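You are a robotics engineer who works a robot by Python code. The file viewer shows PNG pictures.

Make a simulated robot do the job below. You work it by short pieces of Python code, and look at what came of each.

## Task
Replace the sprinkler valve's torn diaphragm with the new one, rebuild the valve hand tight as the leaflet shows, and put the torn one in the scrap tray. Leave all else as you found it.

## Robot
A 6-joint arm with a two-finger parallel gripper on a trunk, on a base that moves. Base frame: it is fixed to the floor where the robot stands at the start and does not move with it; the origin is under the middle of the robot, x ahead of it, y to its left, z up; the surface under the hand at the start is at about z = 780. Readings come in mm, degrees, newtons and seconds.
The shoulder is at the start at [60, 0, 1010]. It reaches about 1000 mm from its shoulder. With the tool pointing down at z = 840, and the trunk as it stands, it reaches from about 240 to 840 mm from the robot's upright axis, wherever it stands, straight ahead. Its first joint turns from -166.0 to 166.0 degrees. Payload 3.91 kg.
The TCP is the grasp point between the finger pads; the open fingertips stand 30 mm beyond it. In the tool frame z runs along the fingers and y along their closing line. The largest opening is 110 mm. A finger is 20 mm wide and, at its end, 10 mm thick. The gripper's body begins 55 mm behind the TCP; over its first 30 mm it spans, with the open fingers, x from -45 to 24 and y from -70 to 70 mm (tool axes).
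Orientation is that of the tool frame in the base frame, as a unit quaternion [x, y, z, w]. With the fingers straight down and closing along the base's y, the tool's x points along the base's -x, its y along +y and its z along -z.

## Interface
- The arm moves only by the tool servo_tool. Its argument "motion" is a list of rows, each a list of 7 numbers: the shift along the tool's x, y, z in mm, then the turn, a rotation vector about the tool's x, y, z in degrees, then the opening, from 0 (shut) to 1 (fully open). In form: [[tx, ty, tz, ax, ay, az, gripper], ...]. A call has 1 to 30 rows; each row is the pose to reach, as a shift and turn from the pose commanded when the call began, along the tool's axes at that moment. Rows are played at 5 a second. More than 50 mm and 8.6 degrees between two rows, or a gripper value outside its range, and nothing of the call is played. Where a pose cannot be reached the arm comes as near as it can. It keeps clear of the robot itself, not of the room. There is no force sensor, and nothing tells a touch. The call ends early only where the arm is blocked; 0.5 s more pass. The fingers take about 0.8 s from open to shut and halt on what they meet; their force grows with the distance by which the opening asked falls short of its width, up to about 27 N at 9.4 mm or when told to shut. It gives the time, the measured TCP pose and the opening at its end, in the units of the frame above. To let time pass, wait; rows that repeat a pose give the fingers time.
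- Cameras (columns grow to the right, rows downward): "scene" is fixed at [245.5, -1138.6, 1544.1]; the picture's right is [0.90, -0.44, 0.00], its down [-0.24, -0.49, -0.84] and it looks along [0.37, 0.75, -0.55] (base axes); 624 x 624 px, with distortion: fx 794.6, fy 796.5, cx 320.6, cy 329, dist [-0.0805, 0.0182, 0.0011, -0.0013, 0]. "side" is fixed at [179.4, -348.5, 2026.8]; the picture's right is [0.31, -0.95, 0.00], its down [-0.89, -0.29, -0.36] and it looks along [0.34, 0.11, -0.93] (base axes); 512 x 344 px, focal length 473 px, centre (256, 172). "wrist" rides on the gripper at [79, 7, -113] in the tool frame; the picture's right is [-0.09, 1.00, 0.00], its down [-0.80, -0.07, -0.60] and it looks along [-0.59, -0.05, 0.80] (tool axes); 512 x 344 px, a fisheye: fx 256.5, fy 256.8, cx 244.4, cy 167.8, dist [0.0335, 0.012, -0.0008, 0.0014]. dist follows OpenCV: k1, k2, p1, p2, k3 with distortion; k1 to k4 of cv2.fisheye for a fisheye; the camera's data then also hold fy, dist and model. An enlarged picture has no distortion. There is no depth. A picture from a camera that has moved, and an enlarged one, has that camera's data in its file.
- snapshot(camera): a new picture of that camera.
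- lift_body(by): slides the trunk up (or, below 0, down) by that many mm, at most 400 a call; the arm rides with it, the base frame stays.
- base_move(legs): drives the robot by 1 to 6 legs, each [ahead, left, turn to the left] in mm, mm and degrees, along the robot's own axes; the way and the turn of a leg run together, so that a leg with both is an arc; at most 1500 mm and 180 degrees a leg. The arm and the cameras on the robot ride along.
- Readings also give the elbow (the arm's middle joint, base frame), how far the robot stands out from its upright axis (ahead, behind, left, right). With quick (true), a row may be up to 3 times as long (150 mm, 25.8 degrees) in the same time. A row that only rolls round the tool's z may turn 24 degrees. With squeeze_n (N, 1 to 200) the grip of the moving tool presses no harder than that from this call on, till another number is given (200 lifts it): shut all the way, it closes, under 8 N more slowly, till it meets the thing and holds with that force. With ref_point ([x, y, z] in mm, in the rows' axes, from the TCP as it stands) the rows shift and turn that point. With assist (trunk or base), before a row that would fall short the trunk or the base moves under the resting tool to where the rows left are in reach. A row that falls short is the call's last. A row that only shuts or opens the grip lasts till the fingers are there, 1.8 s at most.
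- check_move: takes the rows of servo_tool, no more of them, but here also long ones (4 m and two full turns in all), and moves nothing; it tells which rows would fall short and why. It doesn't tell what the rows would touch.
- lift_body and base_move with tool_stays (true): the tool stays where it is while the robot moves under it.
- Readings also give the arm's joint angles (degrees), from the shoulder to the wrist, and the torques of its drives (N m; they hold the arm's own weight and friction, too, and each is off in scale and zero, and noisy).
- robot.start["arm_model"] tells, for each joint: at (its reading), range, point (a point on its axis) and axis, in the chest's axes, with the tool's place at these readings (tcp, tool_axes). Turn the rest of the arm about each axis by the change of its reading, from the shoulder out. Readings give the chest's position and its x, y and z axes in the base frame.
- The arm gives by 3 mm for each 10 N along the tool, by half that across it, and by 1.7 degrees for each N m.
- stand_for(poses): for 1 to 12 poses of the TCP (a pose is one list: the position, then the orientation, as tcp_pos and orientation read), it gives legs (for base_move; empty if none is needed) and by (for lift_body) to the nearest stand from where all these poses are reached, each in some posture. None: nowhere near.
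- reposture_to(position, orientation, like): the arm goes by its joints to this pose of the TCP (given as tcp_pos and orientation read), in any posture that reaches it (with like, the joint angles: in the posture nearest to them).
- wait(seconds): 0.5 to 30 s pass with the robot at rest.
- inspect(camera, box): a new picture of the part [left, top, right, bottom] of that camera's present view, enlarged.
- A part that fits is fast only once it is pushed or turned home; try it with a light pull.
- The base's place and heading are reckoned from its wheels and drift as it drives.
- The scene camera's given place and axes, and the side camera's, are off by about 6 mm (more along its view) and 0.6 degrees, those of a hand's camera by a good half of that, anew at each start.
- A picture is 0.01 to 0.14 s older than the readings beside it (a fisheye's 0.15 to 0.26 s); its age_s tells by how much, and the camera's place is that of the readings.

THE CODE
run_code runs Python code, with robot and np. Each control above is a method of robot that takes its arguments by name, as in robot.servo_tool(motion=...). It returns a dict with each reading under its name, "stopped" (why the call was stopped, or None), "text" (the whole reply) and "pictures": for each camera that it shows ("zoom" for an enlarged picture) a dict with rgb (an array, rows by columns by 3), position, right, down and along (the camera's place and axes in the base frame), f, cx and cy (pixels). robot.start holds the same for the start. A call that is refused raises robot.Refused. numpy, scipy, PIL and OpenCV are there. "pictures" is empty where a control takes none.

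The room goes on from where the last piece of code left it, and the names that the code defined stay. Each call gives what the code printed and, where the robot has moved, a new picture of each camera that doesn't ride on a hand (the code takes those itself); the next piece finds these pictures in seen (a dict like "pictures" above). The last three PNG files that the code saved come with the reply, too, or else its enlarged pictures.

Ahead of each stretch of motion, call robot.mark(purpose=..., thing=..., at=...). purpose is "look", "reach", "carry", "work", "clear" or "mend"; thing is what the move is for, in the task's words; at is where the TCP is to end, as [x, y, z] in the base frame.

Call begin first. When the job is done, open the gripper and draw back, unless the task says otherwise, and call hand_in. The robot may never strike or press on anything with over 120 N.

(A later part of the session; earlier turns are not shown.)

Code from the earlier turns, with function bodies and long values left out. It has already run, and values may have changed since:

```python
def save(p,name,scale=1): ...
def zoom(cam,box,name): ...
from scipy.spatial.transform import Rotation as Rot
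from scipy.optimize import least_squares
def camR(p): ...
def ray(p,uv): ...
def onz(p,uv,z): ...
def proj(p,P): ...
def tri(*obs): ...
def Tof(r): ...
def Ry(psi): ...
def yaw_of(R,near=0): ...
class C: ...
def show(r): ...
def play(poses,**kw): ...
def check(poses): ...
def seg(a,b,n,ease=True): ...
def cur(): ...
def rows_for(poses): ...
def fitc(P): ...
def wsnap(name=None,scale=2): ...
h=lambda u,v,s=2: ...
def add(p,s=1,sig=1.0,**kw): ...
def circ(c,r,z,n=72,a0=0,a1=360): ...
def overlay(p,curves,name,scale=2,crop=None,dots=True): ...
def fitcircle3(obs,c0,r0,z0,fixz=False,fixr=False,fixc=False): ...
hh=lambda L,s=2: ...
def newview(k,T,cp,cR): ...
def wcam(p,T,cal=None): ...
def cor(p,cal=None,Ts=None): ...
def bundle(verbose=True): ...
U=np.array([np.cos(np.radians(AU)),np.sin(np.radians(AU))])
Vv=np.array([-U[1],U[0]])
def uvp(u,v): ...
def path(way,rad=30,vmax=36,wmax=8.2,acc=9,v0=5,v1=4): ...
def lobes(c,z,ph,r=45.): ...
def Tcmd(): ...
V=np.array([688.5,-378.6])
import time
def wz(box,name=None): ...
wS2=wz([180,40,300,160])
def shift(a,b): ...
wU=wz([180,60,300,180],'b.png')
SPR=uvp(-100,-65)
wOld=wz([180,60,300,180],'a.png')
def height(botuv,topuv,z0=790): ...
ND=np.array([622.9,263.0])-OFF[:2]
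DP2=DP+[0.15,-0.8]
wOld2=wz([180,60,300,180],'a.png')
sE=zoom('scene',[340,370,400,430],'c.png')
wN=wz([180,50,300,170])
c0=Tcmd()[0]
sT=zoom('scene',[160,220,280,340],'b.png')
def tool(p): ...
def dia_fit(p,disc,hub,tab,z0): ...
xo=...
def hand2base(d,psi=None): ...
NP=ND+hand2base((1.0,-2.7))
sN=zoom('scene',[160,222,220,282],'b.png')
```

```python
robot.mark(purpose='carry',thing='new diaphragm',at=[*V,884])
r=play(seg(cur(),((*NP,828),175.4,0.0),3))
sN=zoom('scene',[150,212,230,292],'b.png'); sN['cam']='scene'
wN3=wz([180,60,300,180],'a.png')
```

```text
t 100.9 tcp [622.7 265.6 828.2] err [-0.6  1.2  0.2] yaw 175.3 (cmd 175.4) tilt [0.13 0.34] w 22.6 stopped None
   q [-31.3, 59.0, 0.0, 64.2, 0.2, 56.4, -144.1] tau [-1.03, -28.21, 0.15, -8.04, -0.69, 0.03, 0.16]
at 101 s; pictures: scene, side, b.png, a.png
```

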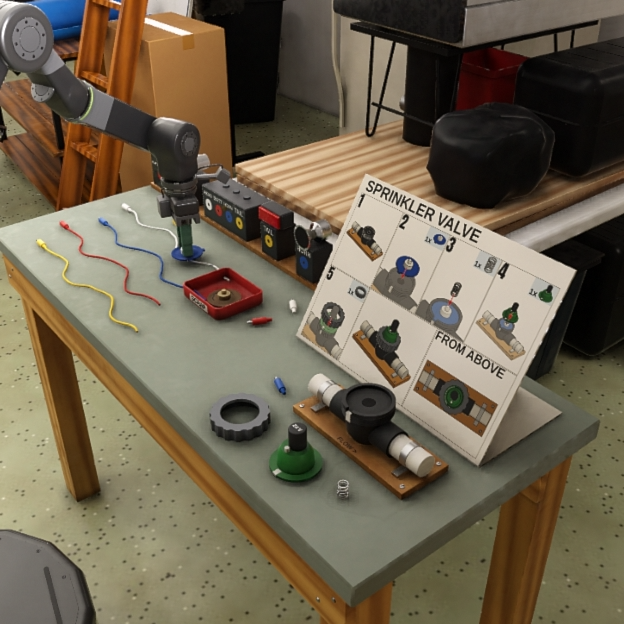

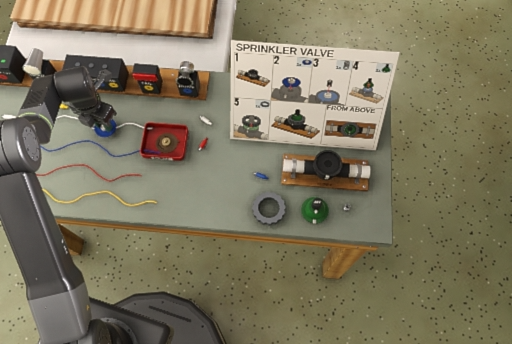

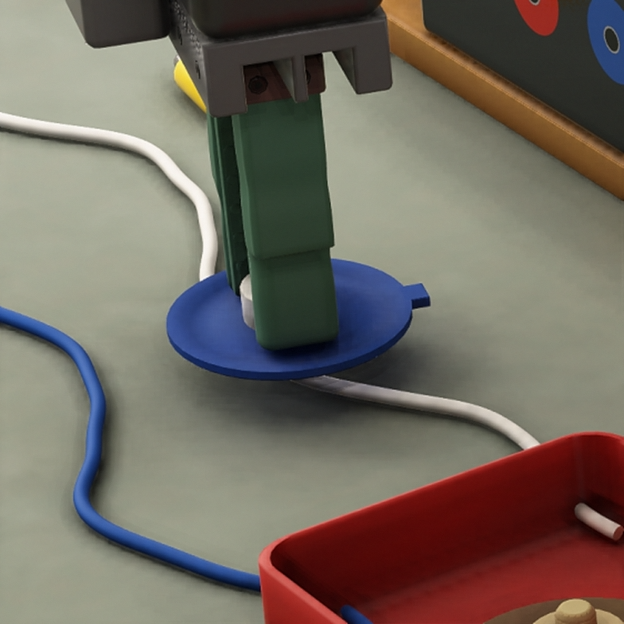

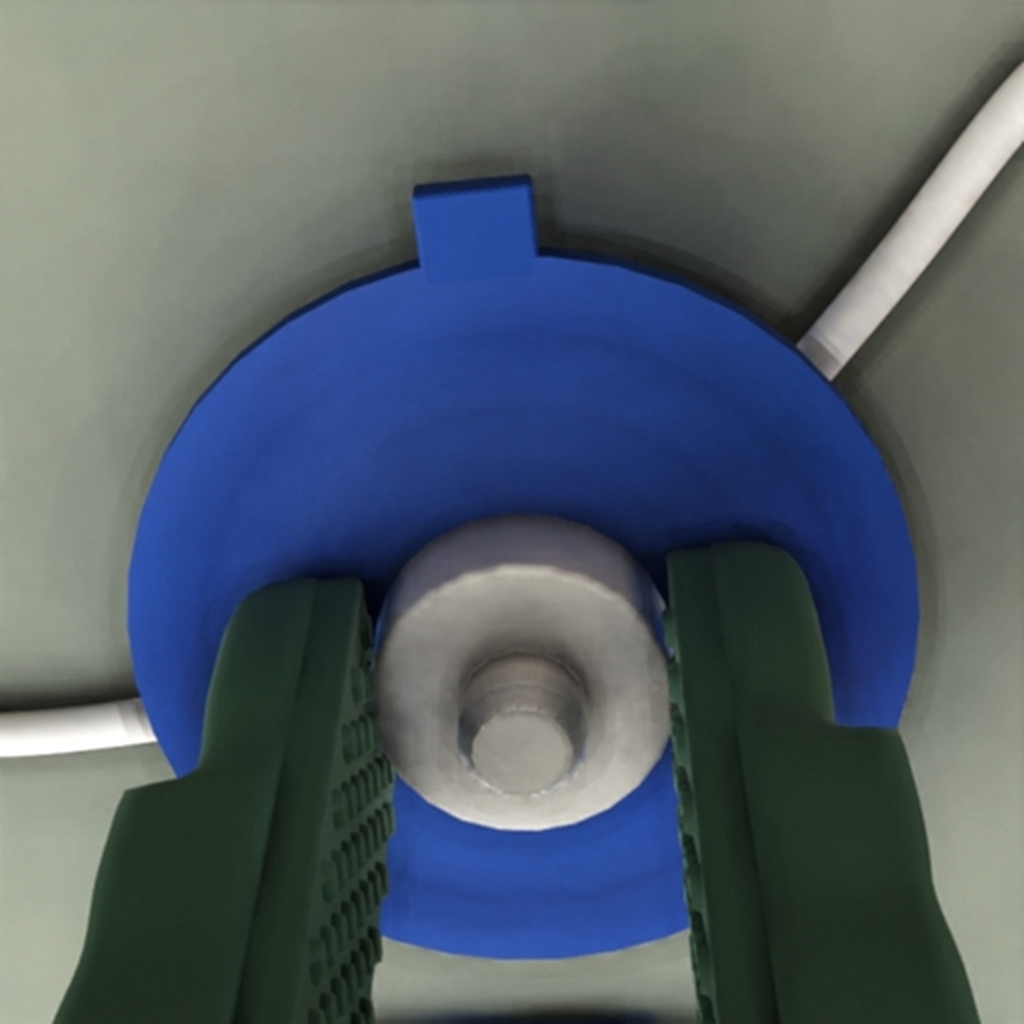

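```python
xn,an=dia_fit(wN3,[(127,610),(919,620),(530,960),(385,938),(688,928),(300,314),(700,291),(190,418),(858,424)],[(376,685),(523,565),(528,830),(428,603),(620,598),(428,788),(628,786)],[(415,198),(533,186)],-32)
dxy=hand2base(xn[:2]-xo[:2],13); print(dxy)
DQ=DP2-dxy
ps=path([((*NP,905),175.4,0),((*DQ,935),15,0),((*DQ,896),13,0)],rad=[45,26],acc=8); print(len(ps))
r=play(ps)
```

```text
centre [ -1.77   0.14 -30.91] rms 0.49 tab angle 0.23 r 35.8 w 8.3
[-0.71 -0.25]
26
t 107.2 tcp [ 690.  -378.3  895.2] err [ 0.1  2.1 -0.8] yaw 13.1 (cmd 13.0) tilt [0.1  0.13] w 22.6 stopped None
   q [25.9, 69.0, 0.0, 30.4, 0.0, 80.6, -39.1] tau [-0.83, -32.84, 0.28, -10.01, -0.9, 0.1, 0.09]
at 107 s; pictures: scene, side
```

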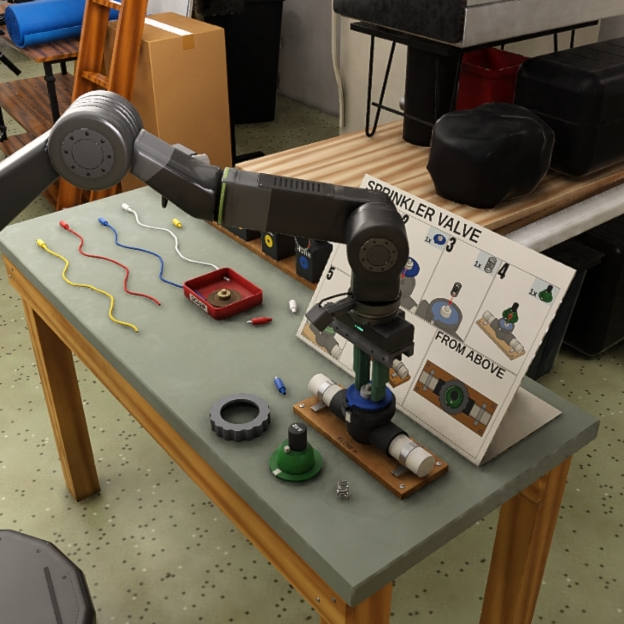

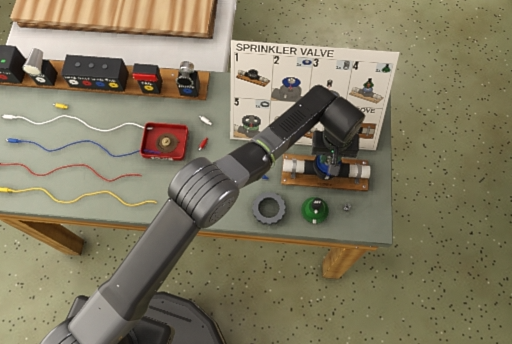

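```python
wP=wz([180,60,300,180],'a.png')
sP=zoom('scene',[340,370,400,430],'c.png'); sP['cam']='scene'
```

```text
at 107 s; pictures: a.png, c.png
```

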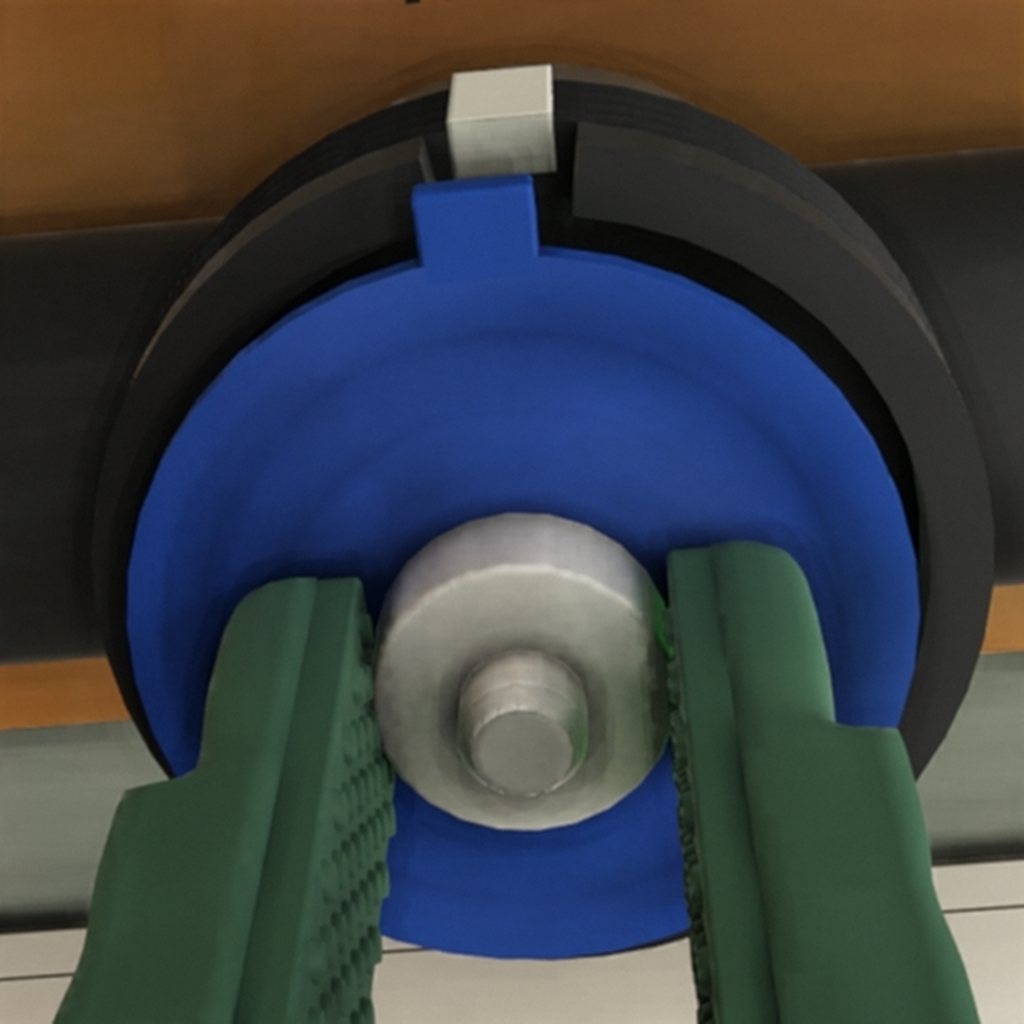

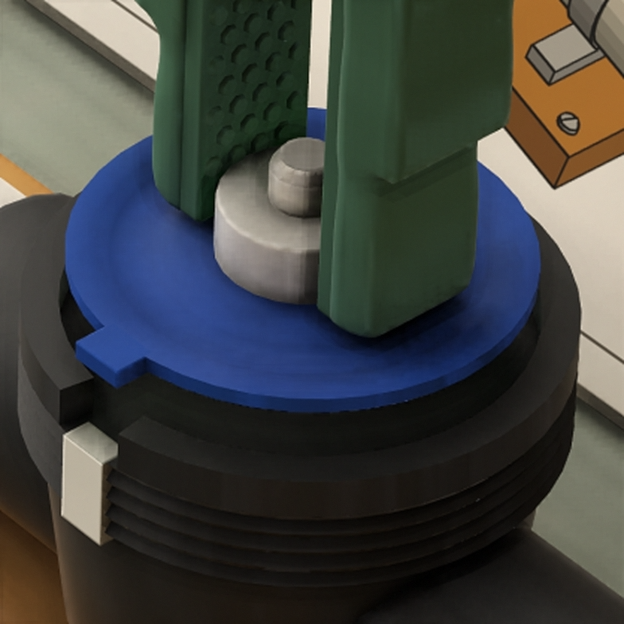

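```python
def valve_fit(p,rim,feat,z0,show=True):
    """centre of the rim (z = rim top) in the hand frame, and the notch's angle"""
    q=cor(tool(p)); F={'C':(-37.25,-5.2),'D':(-37.25,5.2),'E':(-31.5,5.0),'F':(-31.5,-5.0)}
    def res(x):
        a=onz(q,hh(rim),x[2]); out=list(np.hypot(a[:,0]-x[0],a[:,1]-x[1])-37.3)
        c,s_=np.cos(np.radians(x[3])),np.sin(np.radians(x[3]))
        for k,uv in feat.items():
            P=onz(q,[h(*uv)],x[2]); f=F[k]; out+=[P[0]-x[0]-(c*f[0]-s_*f[1]),P[1]-x[1]-(s_*f[0]+c*f[1])]
        return out
    s=least_squares(res,[0,0,z0,0]); print('valve',s.x,'rms %.2f'%np.sqrt(np.mean(s.fun**2))); return s.x
valve_fit(wS2,[(125,600),(898,600),(520,973)],dict(C=(408,246),D=(538,232),E=(533,308),F=(419,319)),-65)
valve_fit(wU,[(78,570),(971,560),(530,964)],dict(C=(402,152),D=(555,138),E=(551,226)),-40)
v0=valve_fit(wOld,[(39,630),(989,620)],dict(C=(384,201),D=(546,187),E=(543,287),F=(401,293)),-28)
v1=valve_fit(wOld2,[(65,590),(974,580),(530,987)],dict(C=(395,166),D=(551,152),E=(547,249)),-38)
v2=valve_fit(wP,[(94,550),(995,550)],dict(C=(421,136),D=(578,121),E=(573,215)),-39)
print('old disc',xo,'new disc',xn)
print('scene: rim',fitcircle3([(sE,[(20,285),(581,310),(300,133),(300,481),(100,180),(500,185),(500,428),(170,458)])],V,37.3,855.5,fixr=True,fixz=True))
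for z in (861,862,863,864):
    x,e=fitcircle3([(sP,[(65,235),(540,255),(300,402),(200,384),(450,365),(120,148),(515,185)])],V,31.4,z,fixz=True); print(z,x,e,'u,v',(x[:2]-V)@U,(x[:2]-V)@Vv)
```

```text
valve [ -1.37  -1.51 -64.65  -0.39] rms 0.26
valve [ -1.03  -0.08 -38.57  -0.37] rms 0.30
valve [ -0.88  -0.81 -27.11  -0.51] rms 0.33
valve [ -0.89  -0.5  -35.16  -0.55] rms 0.38
valve [ -1.96   1.66 -38.76  -0.24] rms 0.37
old disc [ -1.02   0.23 -29.89] new disc [ -1.77   0.14 -30.91]
scene: rim (array([ 688.9 , -378.53,   37.3 ,  855.5 ]), np.float64(0.5343902635562293))
861 [ 691.04 -374.42   32.35  861.  ] 0.46801486768369915 u,v 3.4062488384070844 3.5078118553192055
862 [ 690.39 -375.54   32.31  862.  ] 0.467329806616168 u,v 2.5264711041585795 2.563807587026343
863 [ 689.74 -376.65   32.26  863.  ] 0.46664506724028887 u,v 1.6466933422096919 1.619803305178869
864 [ 689.1  -377.77   32.21  864.  ] 0.4659606509741953 u,v 0.7669155508818974 0.6757990108014593
at 107 s; pictures: none, as the robot has not moved
```

```python
DQ=DQ+0.8*U+1.55*Vv
r=play(seg(cur(),((*DQ,891.8),12.6,0.0),2))
```

```text
t 108.1 tcp [ 690.9 -377.8  893.2] err [0.6 0.9 1.4] yaw 12.7 (cmd 12.6) tilt [-0.13  0.1 ] w 22.6 stopped None
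   q [25.8, 69.1, 0.0, 30.7, 0.0, 80.2, -38.6] tau [-0.14, -33.37, 0.43, -9.37, -0.8, -0.02, 0.04]
at 108 s; pictures: scene, side
```

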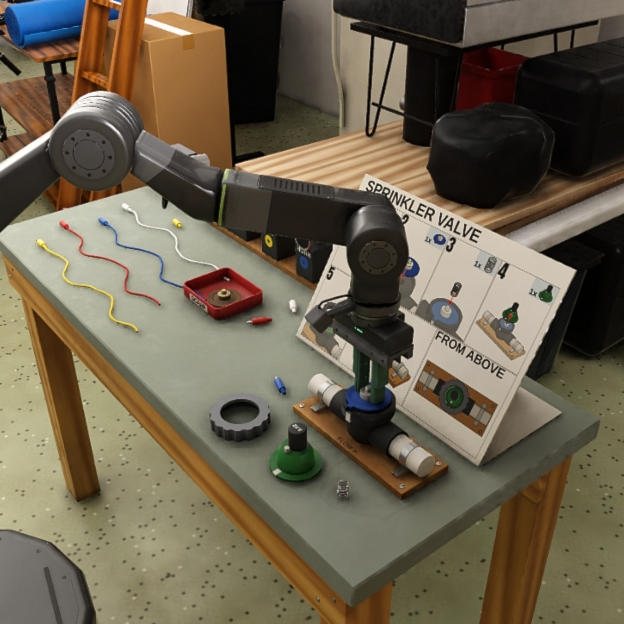

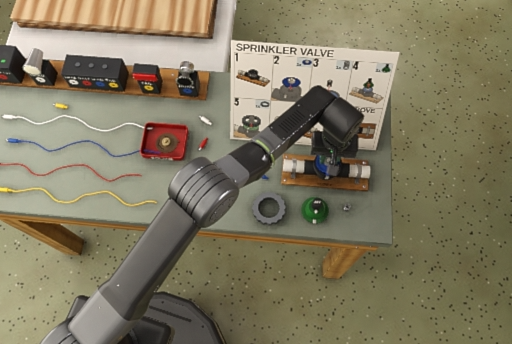

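```python
wP=wz([180,60,300,180],'a.png')
sP=zoom('scene',[340,370,400,430],'c.png'); sP['cam']='scene'; save(sP,'c.png',1.6)
dP=zoom('side',[306,145,350,185],'b.png'); dP['cam']='side'; save(dP,'b.png',2)
```

```text
at 108 s; pictures: a.png, c.png, b.png
```

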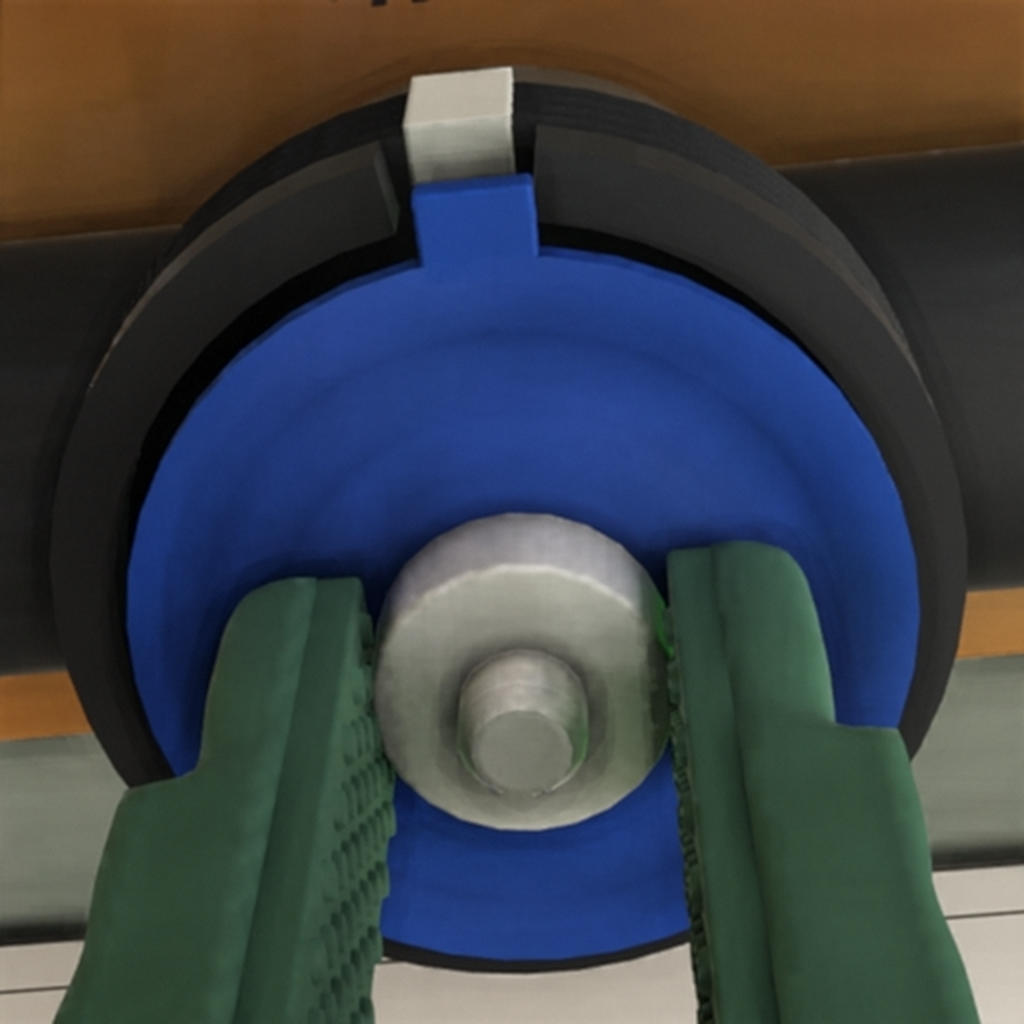

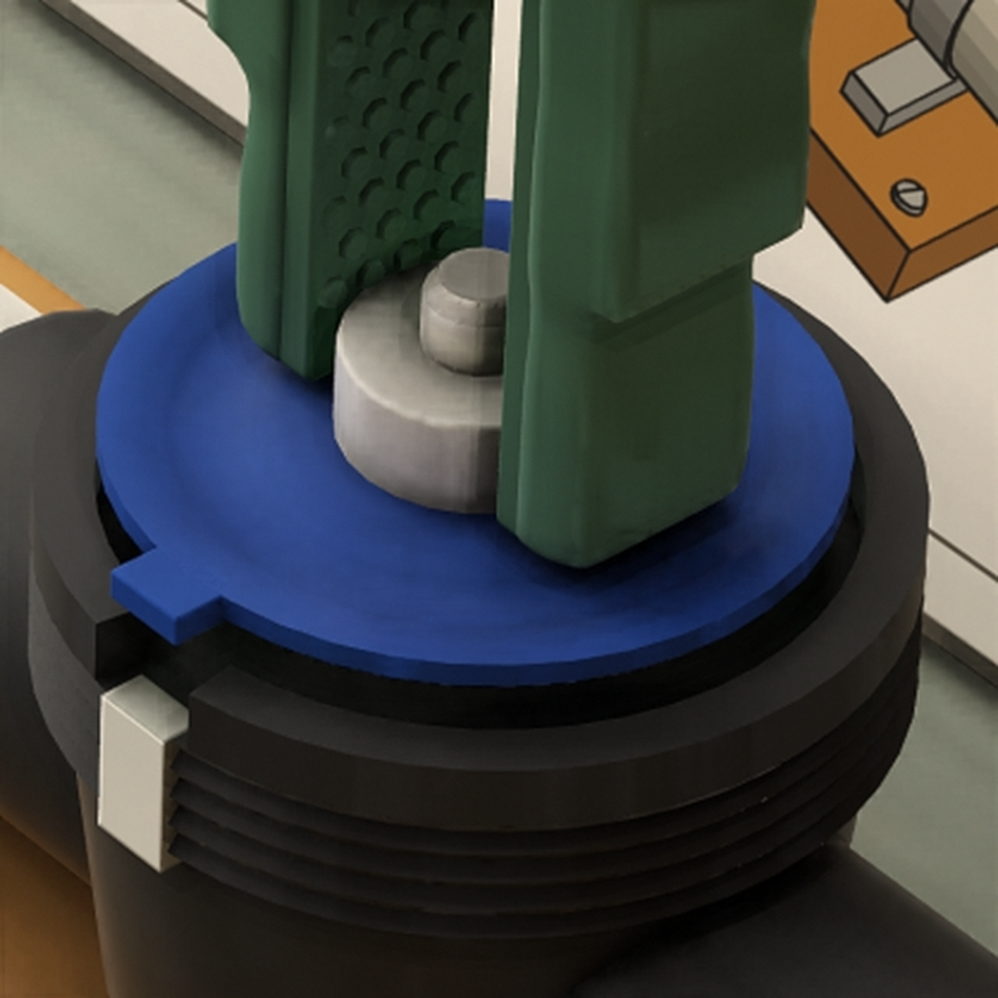

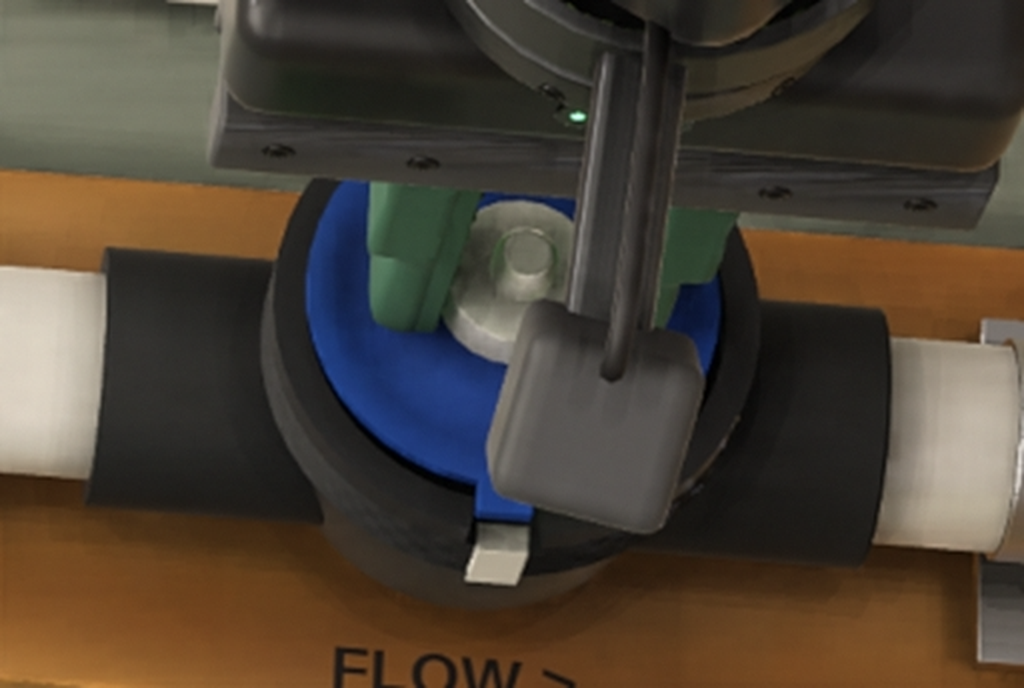

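```python
v2=valve_fit(wP,[(51,570),(968,550),(530,972)],dict(C=(377,141),D=(536,125),E=(533,222),F=(395,234)),-35)
DQ=DQ-0.2*U-0.85*Vv
r=play([((*DQ,891.0),12.6,0.0)])
time.sleep(0.5)
wP=wz([180,60,300,180],'a.png')
sP=zoom('scene',[340,370,400,430],'c.png'); sP['cam']='scene'; save(sP,'c.png',1.6)
```

```text
valve [ -2.77  -1.07 -34.95   0.1 ] rms 0.36
t 108.6 tcp [ 689.6 -377.8  890.8] err [-0.7  1.8 -0.2] yaw 12.7 (cmd 12.6) tilt [-0.13  0.1 ] w 22.6 stopped None
   q [25.9, 69.2, 0.0, 30.9, 0.1, 80.0, -38.6] tau [-0.61, -32.88, 0.21, -9.52, -0.89, -0.06, 0.09]
at 109 s; pictures: scene, side, a.png, c.png
```

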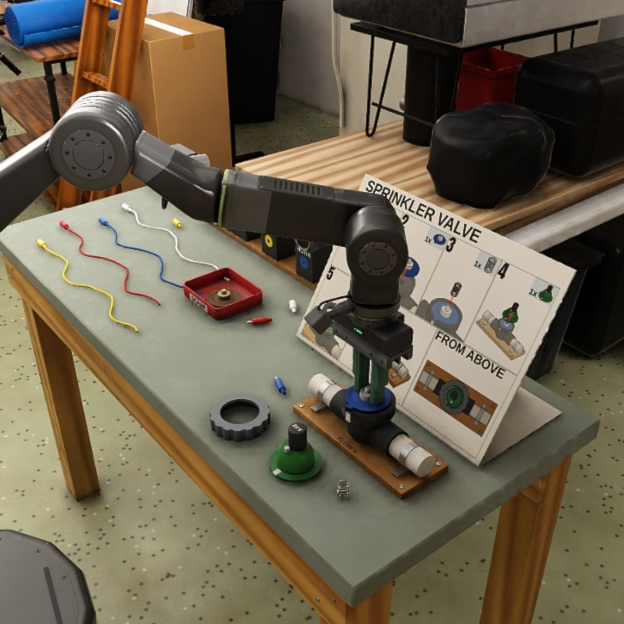

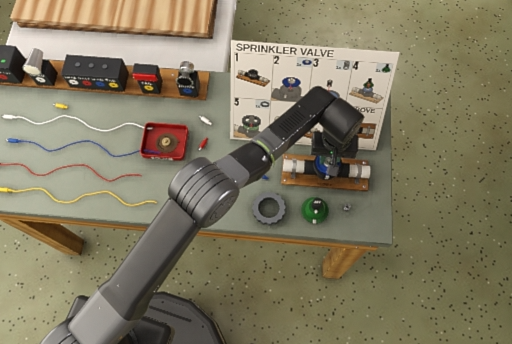

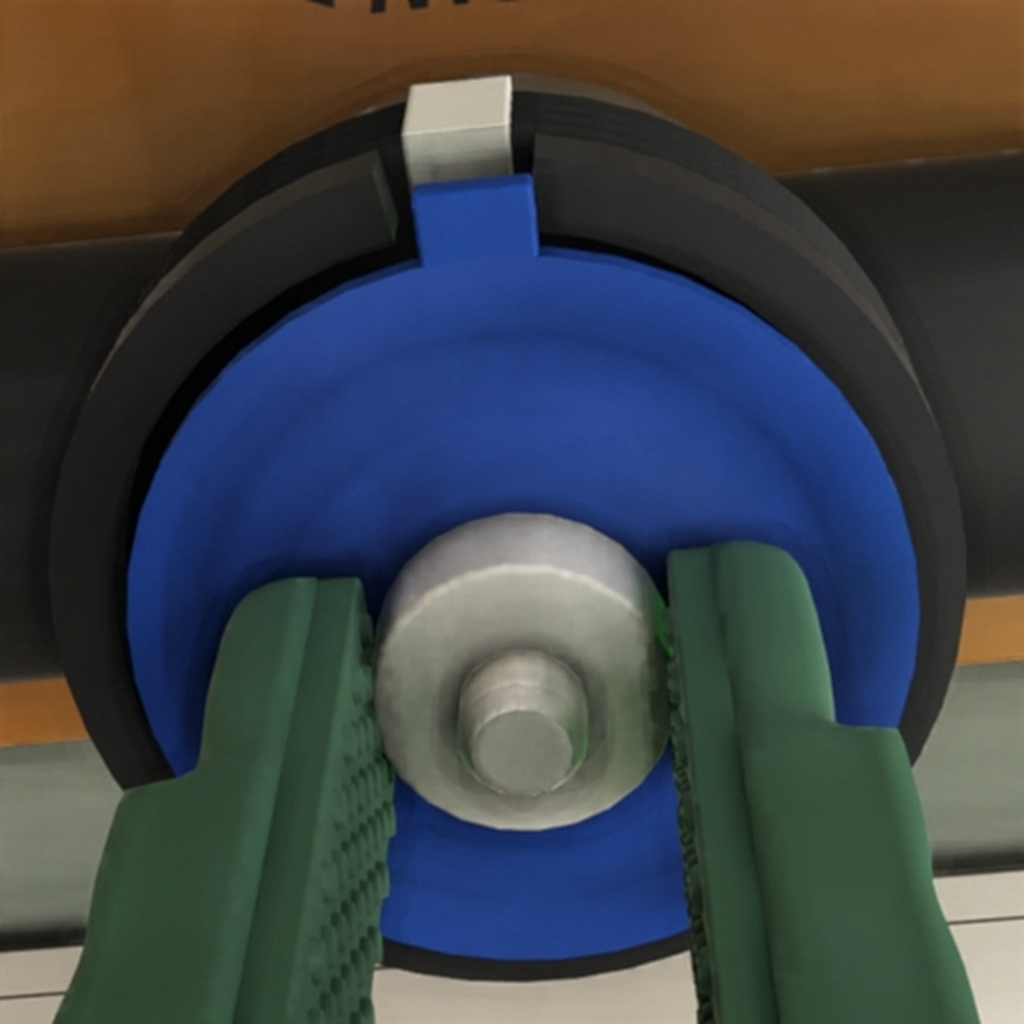

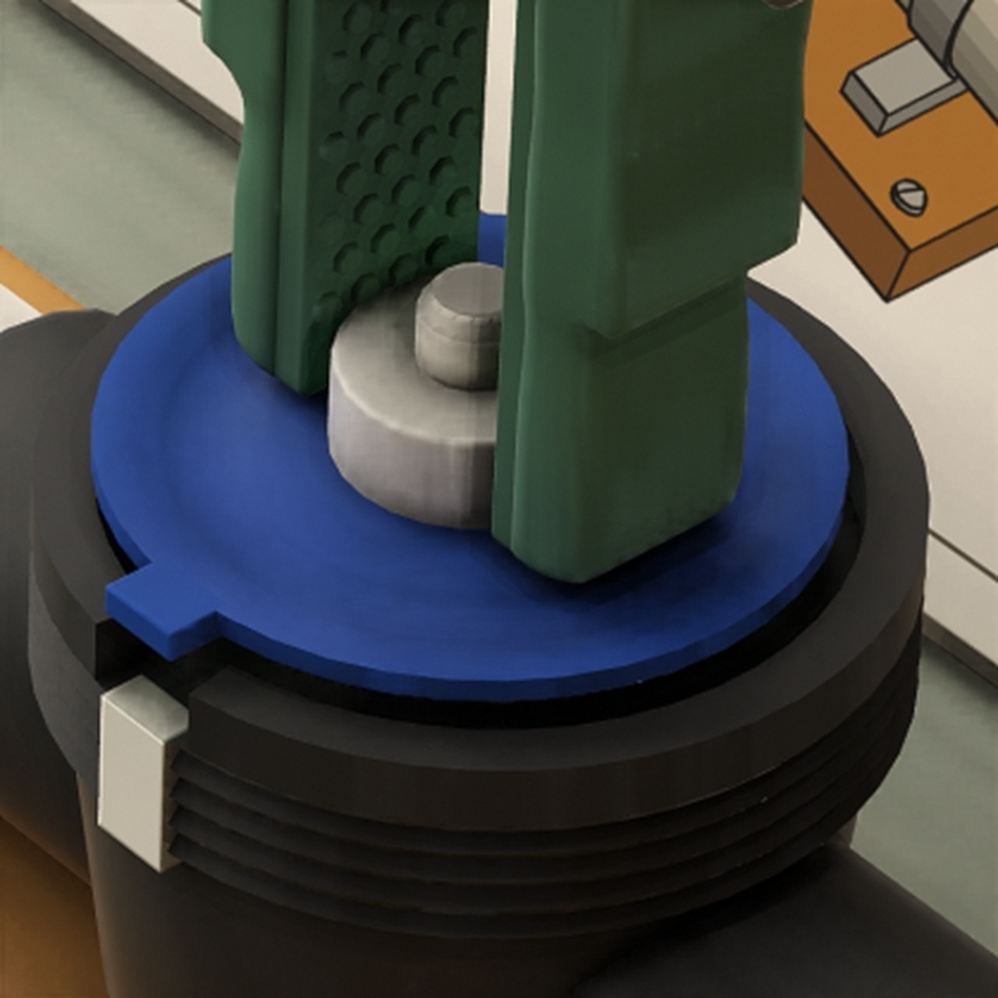

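```python
DQ=DQ+0.25*U-1.1*Vv
r=play([((*DQ,890.6),12.6,0.0),((*DQ,889.6),12.6,0.0),((*DQ,888.0),12.6,0.0)])
time.sleep(0.5)
wP=wz([180,60,300,180],'a.png')
sP=zoom('scene',[340,370,400,430],'c.png'); sP['cam']='scene'; save(sP,'c.png',1.6)
```

```text
t 109.5 tcp [ 690.9 -379.5  887.7] err [ 0.1  1.1 -0.3] yaw 12.7 (cmd 12.6) tilt [-0.13  0.1 ] w 22.6 stopped None
   q [26.0, 69.5, 0.0, 30.7, 0.0, 79.8, -38.7] tau [-0.22, -32.87, -0.19, -9.65, -0.85, -0.04, 0.09]
at 110 s; pictures: scene, side, a.png, c.png
```

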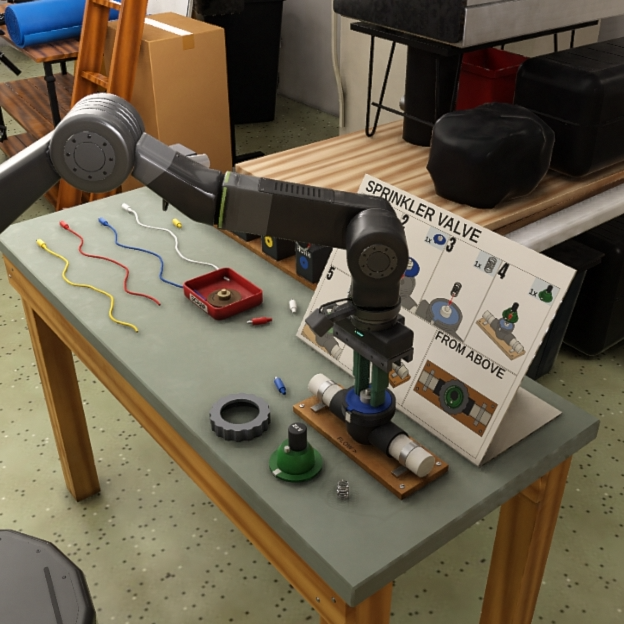

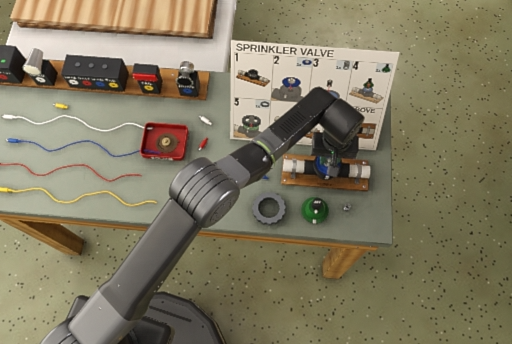

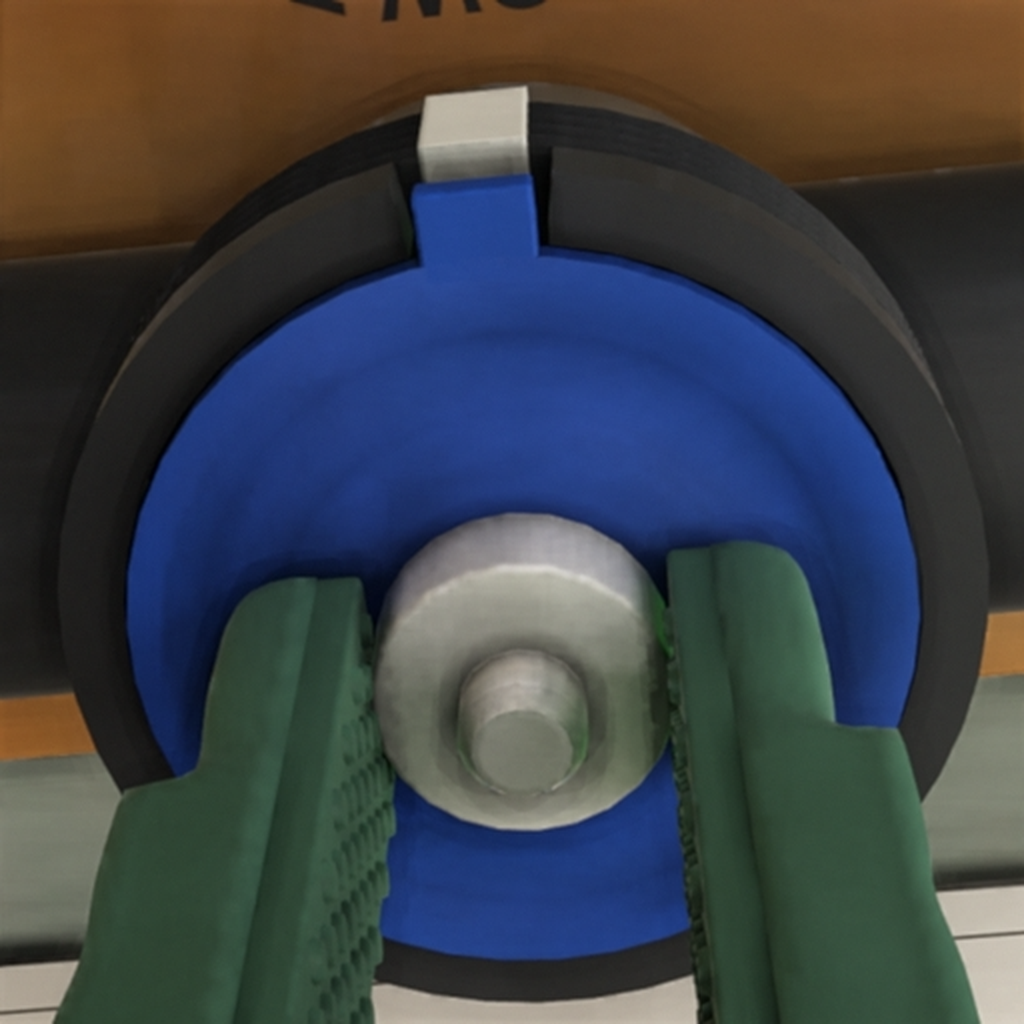

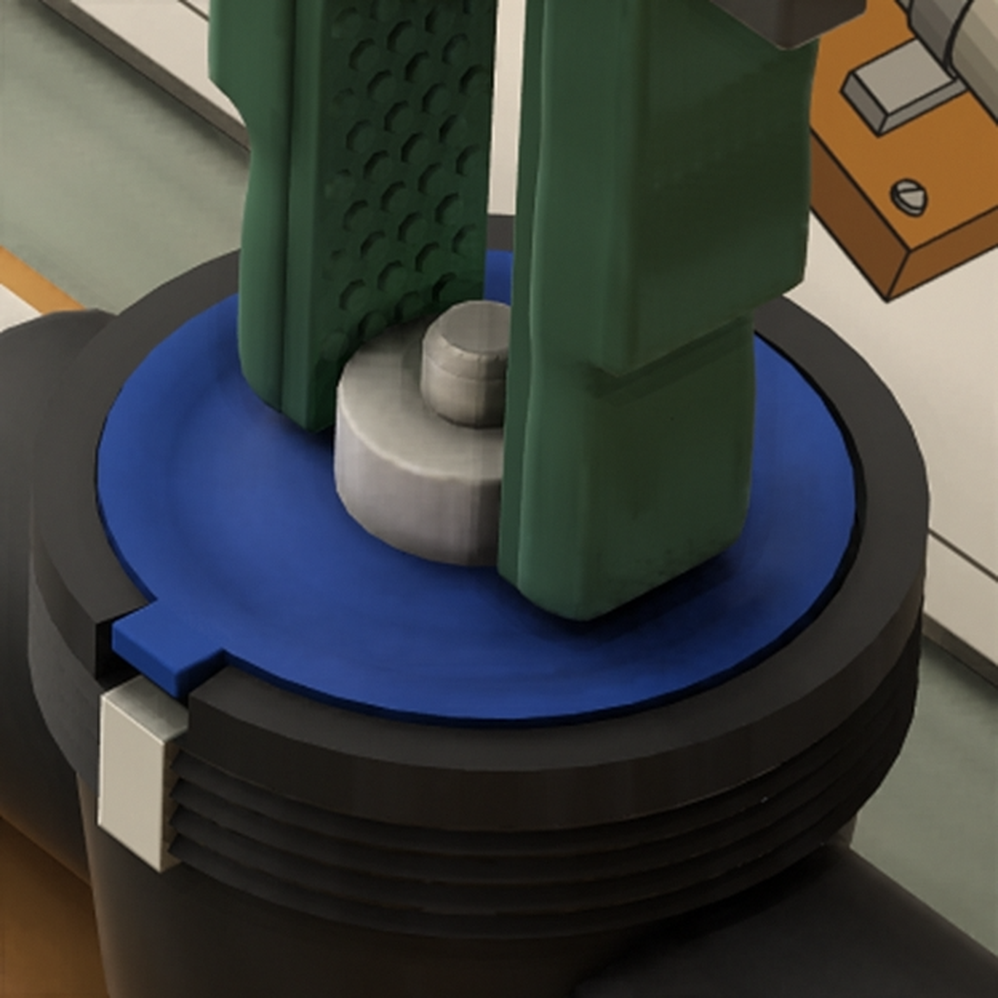

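```python
robot.mark(purpose='work',thing='new diaphragm (press home)',at=[*V,883])
r=play([((*DQ,886),12.6,0.0),((*DQ,884),12.6,0.0),((*DQ,882.3),12.6,0.0)])
time.sleep(0.3)
wP=wz([180,60,300,180],'a.png')
sP=zoom('scene',[340,370,400,430],'c.png'); sP['cam']='scene'; save(sP,'c.png',1.6)
```

```text
t 110.3 tcp [ 690.5 -379.5  883.6] err [-0.3  1.1  1.3] yaw 12.7 (cmd 12.6) tilt [-0.01  0.11] w 22.6 stopped None
   q [25.9, 69.7, 0.0, 31.0, 0.0, 79.3, -38.7] tau [-0.33, -31.06, 0.45, -8.49, -0.83, -0.22, 0.12]
at 110 s; pictures: scene, side, a.png, c.png
```

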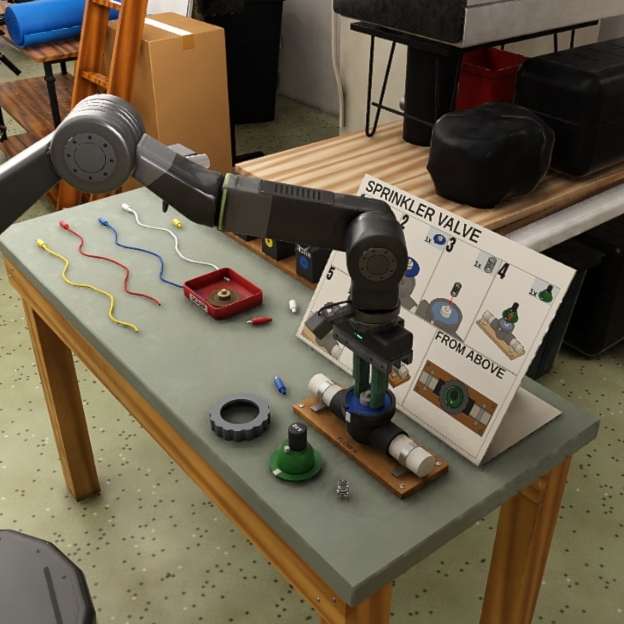

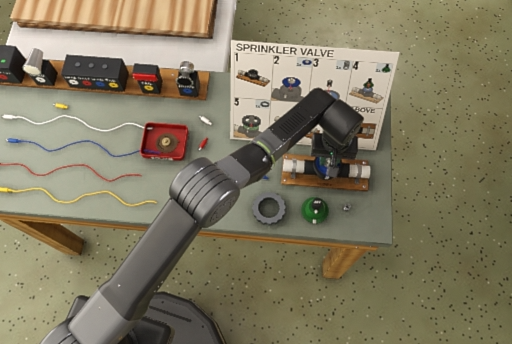

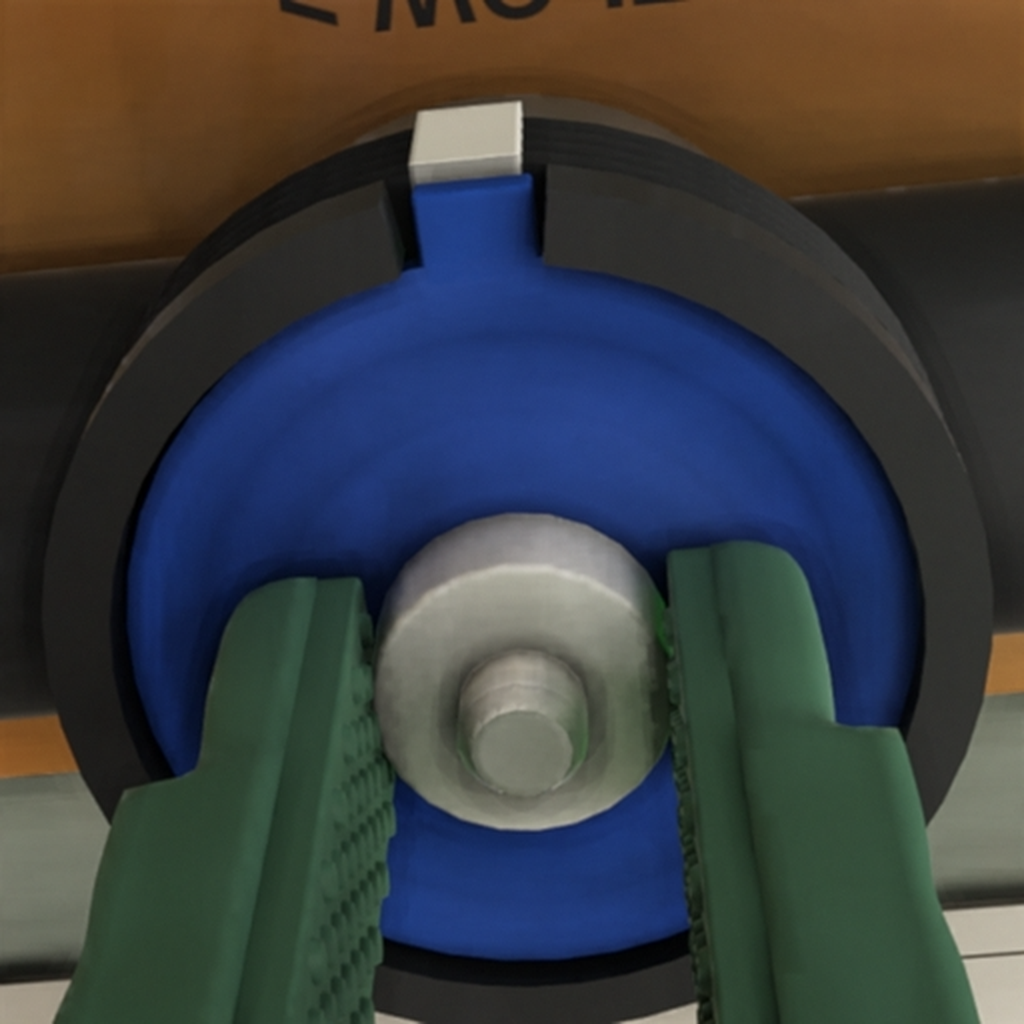

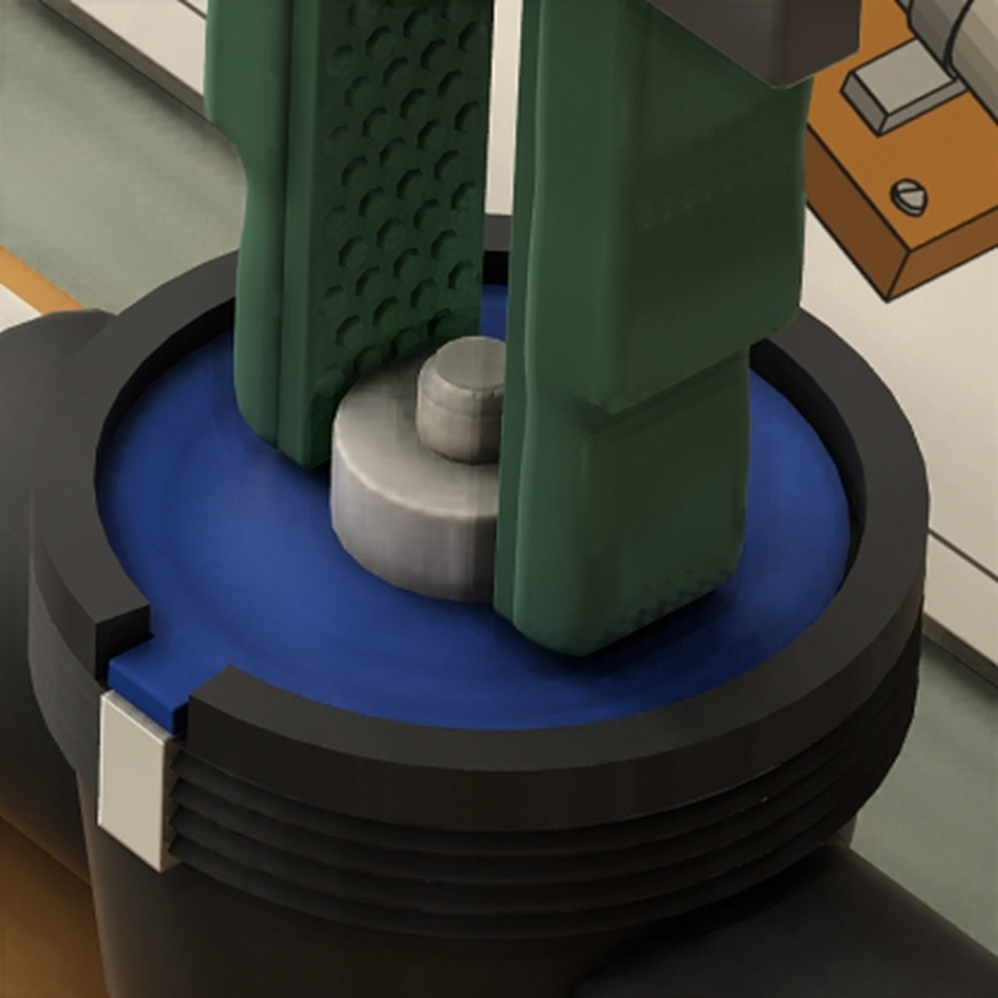

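```python
r=play([((*DQ,880.8),12.6,0.0)])
robot.mark(purpose='clear',thing='new diaphragm',at=[*V,915])
r=play([((*DQ,883.2),12.6,0.0),((*DQ,883.2),12.6,0.3)])
robot.mark(purpose='reach',thing='spring',at=[605.5,-464,812])
ps=path([((*DQ,925),12.6,0.3),((*SPR,905),13,0.3),((*SPR,840),13,0.3)],rad=[18,40],acc=9); print(len(ps))
r=play(ps)
time.sleep(0.4)
wQ=wz([180,50,300,170],'a.png')
c0=Tcmd()[0]
overlay(wQ,[circ(c0,7.7,779),circ(c0,7.7,799.5)],'a.png',2)
```

```text
t 110.7 tcp [ 690.5 -379.5  883.6] err [-0.3  1.1  2.8] yaw 12.7 (cmd 12.6) tilt [0. 0.] w 22.6 stopped None
   q [25.9, 69.8, 0.0, 30.8, 0.0, 79.4, -38.6] tau [0.9, -28.0, 0.08, -8.12, -0.66, -0.29, 0.04]
t 111.7 tcp [ 690.3 -378.3  884.4] err [-0.5  2.3  1.2] yaw 12.7 (cmd 12.6) tilt [-0.13  0.1 ] w 32.5 stopped None
   q [25.9, 69.8, 0.0, 30.8, 0.0, 79.5, -38.6] tau [0.07, -32.83, 0.04, -9.57, -0.78, -0.04, 0.07]
9
t 113.9 tcp [ 606.6 -464.7  839.3] err [-0.1  0.9 -0.7] yaw 12.7 (cmd 13.0) tilt [-0.13  0.1 ] w 32.6 stopped None
   q [35.1, 69.7, 0.0, 38.5, 0.0, 71.8, -47.8] tau [-0.3, -32.52, 0.17, -9.35, -0.86, -0.01, 0.09]
at 114 s; pictures: scene, side, a.png
```

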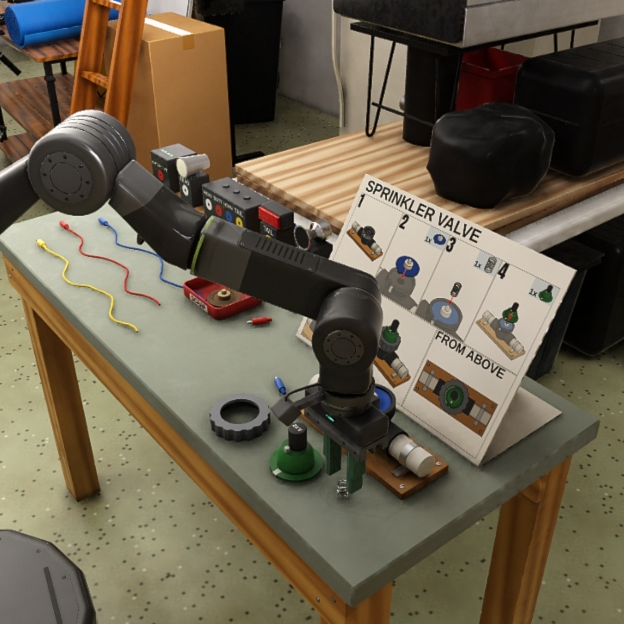

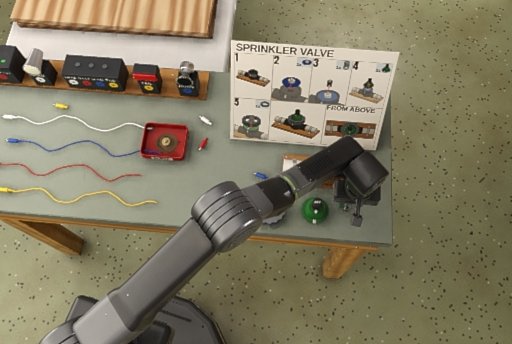

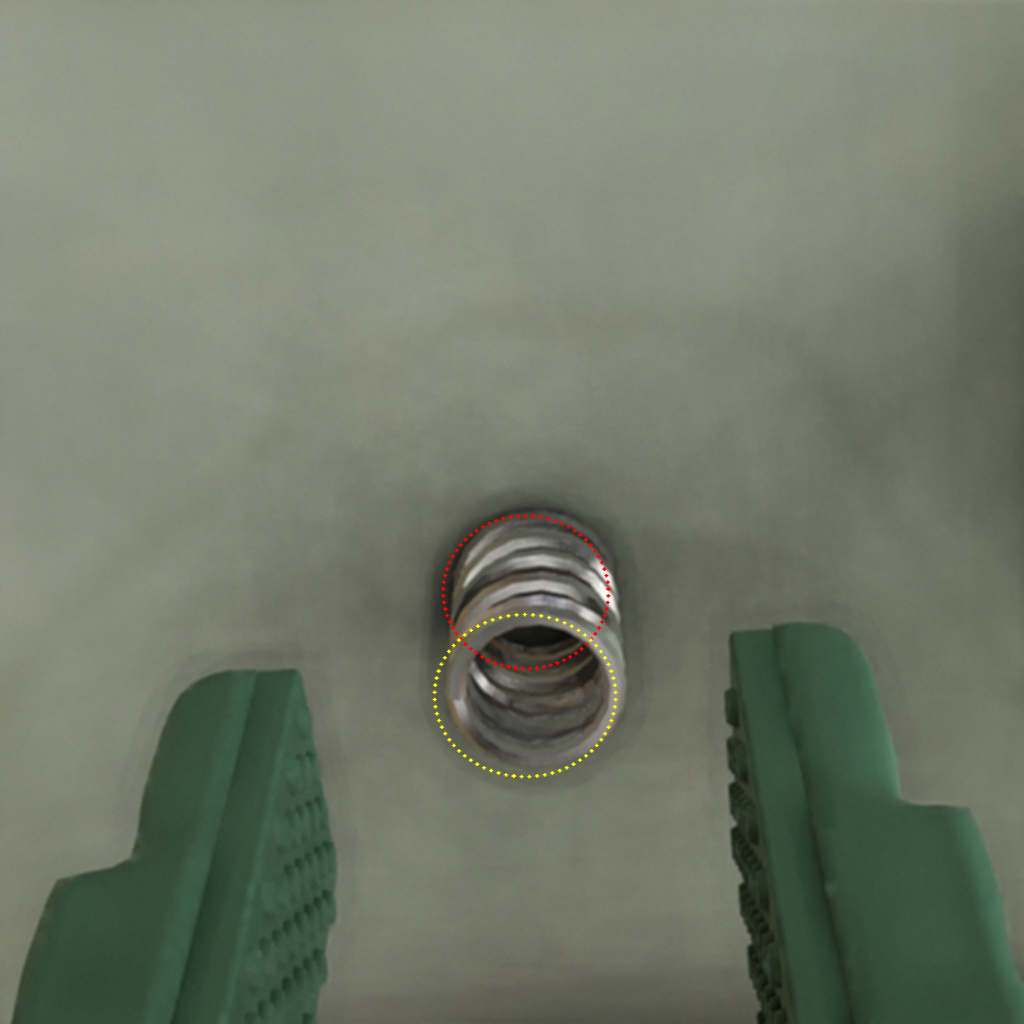

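```python
SP2=SPR+0.6*Vv-0.3*U
r=play(seg(cur(),((*SP2,813.6),13,0.24),4)+[((*SP2,813.6),13,0.0)],squeeze_n=10)
wQ2=wz([180,60,300,180],'b.png')
if 13.5<r['gripper_width']<17:
    robot.mark(purpose='carry',thing='spring',at=[*V,896])
    SQ=np.array([689.3,-380.5])
    ps=path([((*SP2,915),13,0),((*SQ,930),13,0),((*SQ,907),13,0)],rad=[38,15],acc=7,v0=3,v1=3); print(len(ps))
    r=play(ps)
    time.sleep(0.5)
    wQ3=wz([180,60,300,180],'a.png')
    sP=zoom('scene',[340,365,400,425],'c.png'); sP['cam']='scene'; save(sP,'c.png',1.6)
```

```text
t 117.0 tcp [ 605.9 -464.7  813.6] err [-0.4  0.4  0. ] yaw 13.2 (cmd 13.0) tilt [0.07 0.35] w 15.6 stopped None
   q [35.2, 71.5, 0.0, 39.1, 0.3, 69.3, -48.5] tau [0.33, -32.25, 0.01, -9.18, -0.78, 0.23, 0.06]
11
t 119.6 tcp [ 687.6 -379.5  907.5] err [-1.7  1.   0.5] yaw 13.1 (cmd 13.0) tilt [0.42 0.39] w 15.2 stopped None
   q [26.1, 67.9, 0.0, 30.7, 0.4, 81.1, -39.3] tau [-0.7, -33.53, -0.02, -9.39, -0.91, -0.02, 0.07]
at 120 s; pictures: scene, side, b.png, a.png, c.png
```

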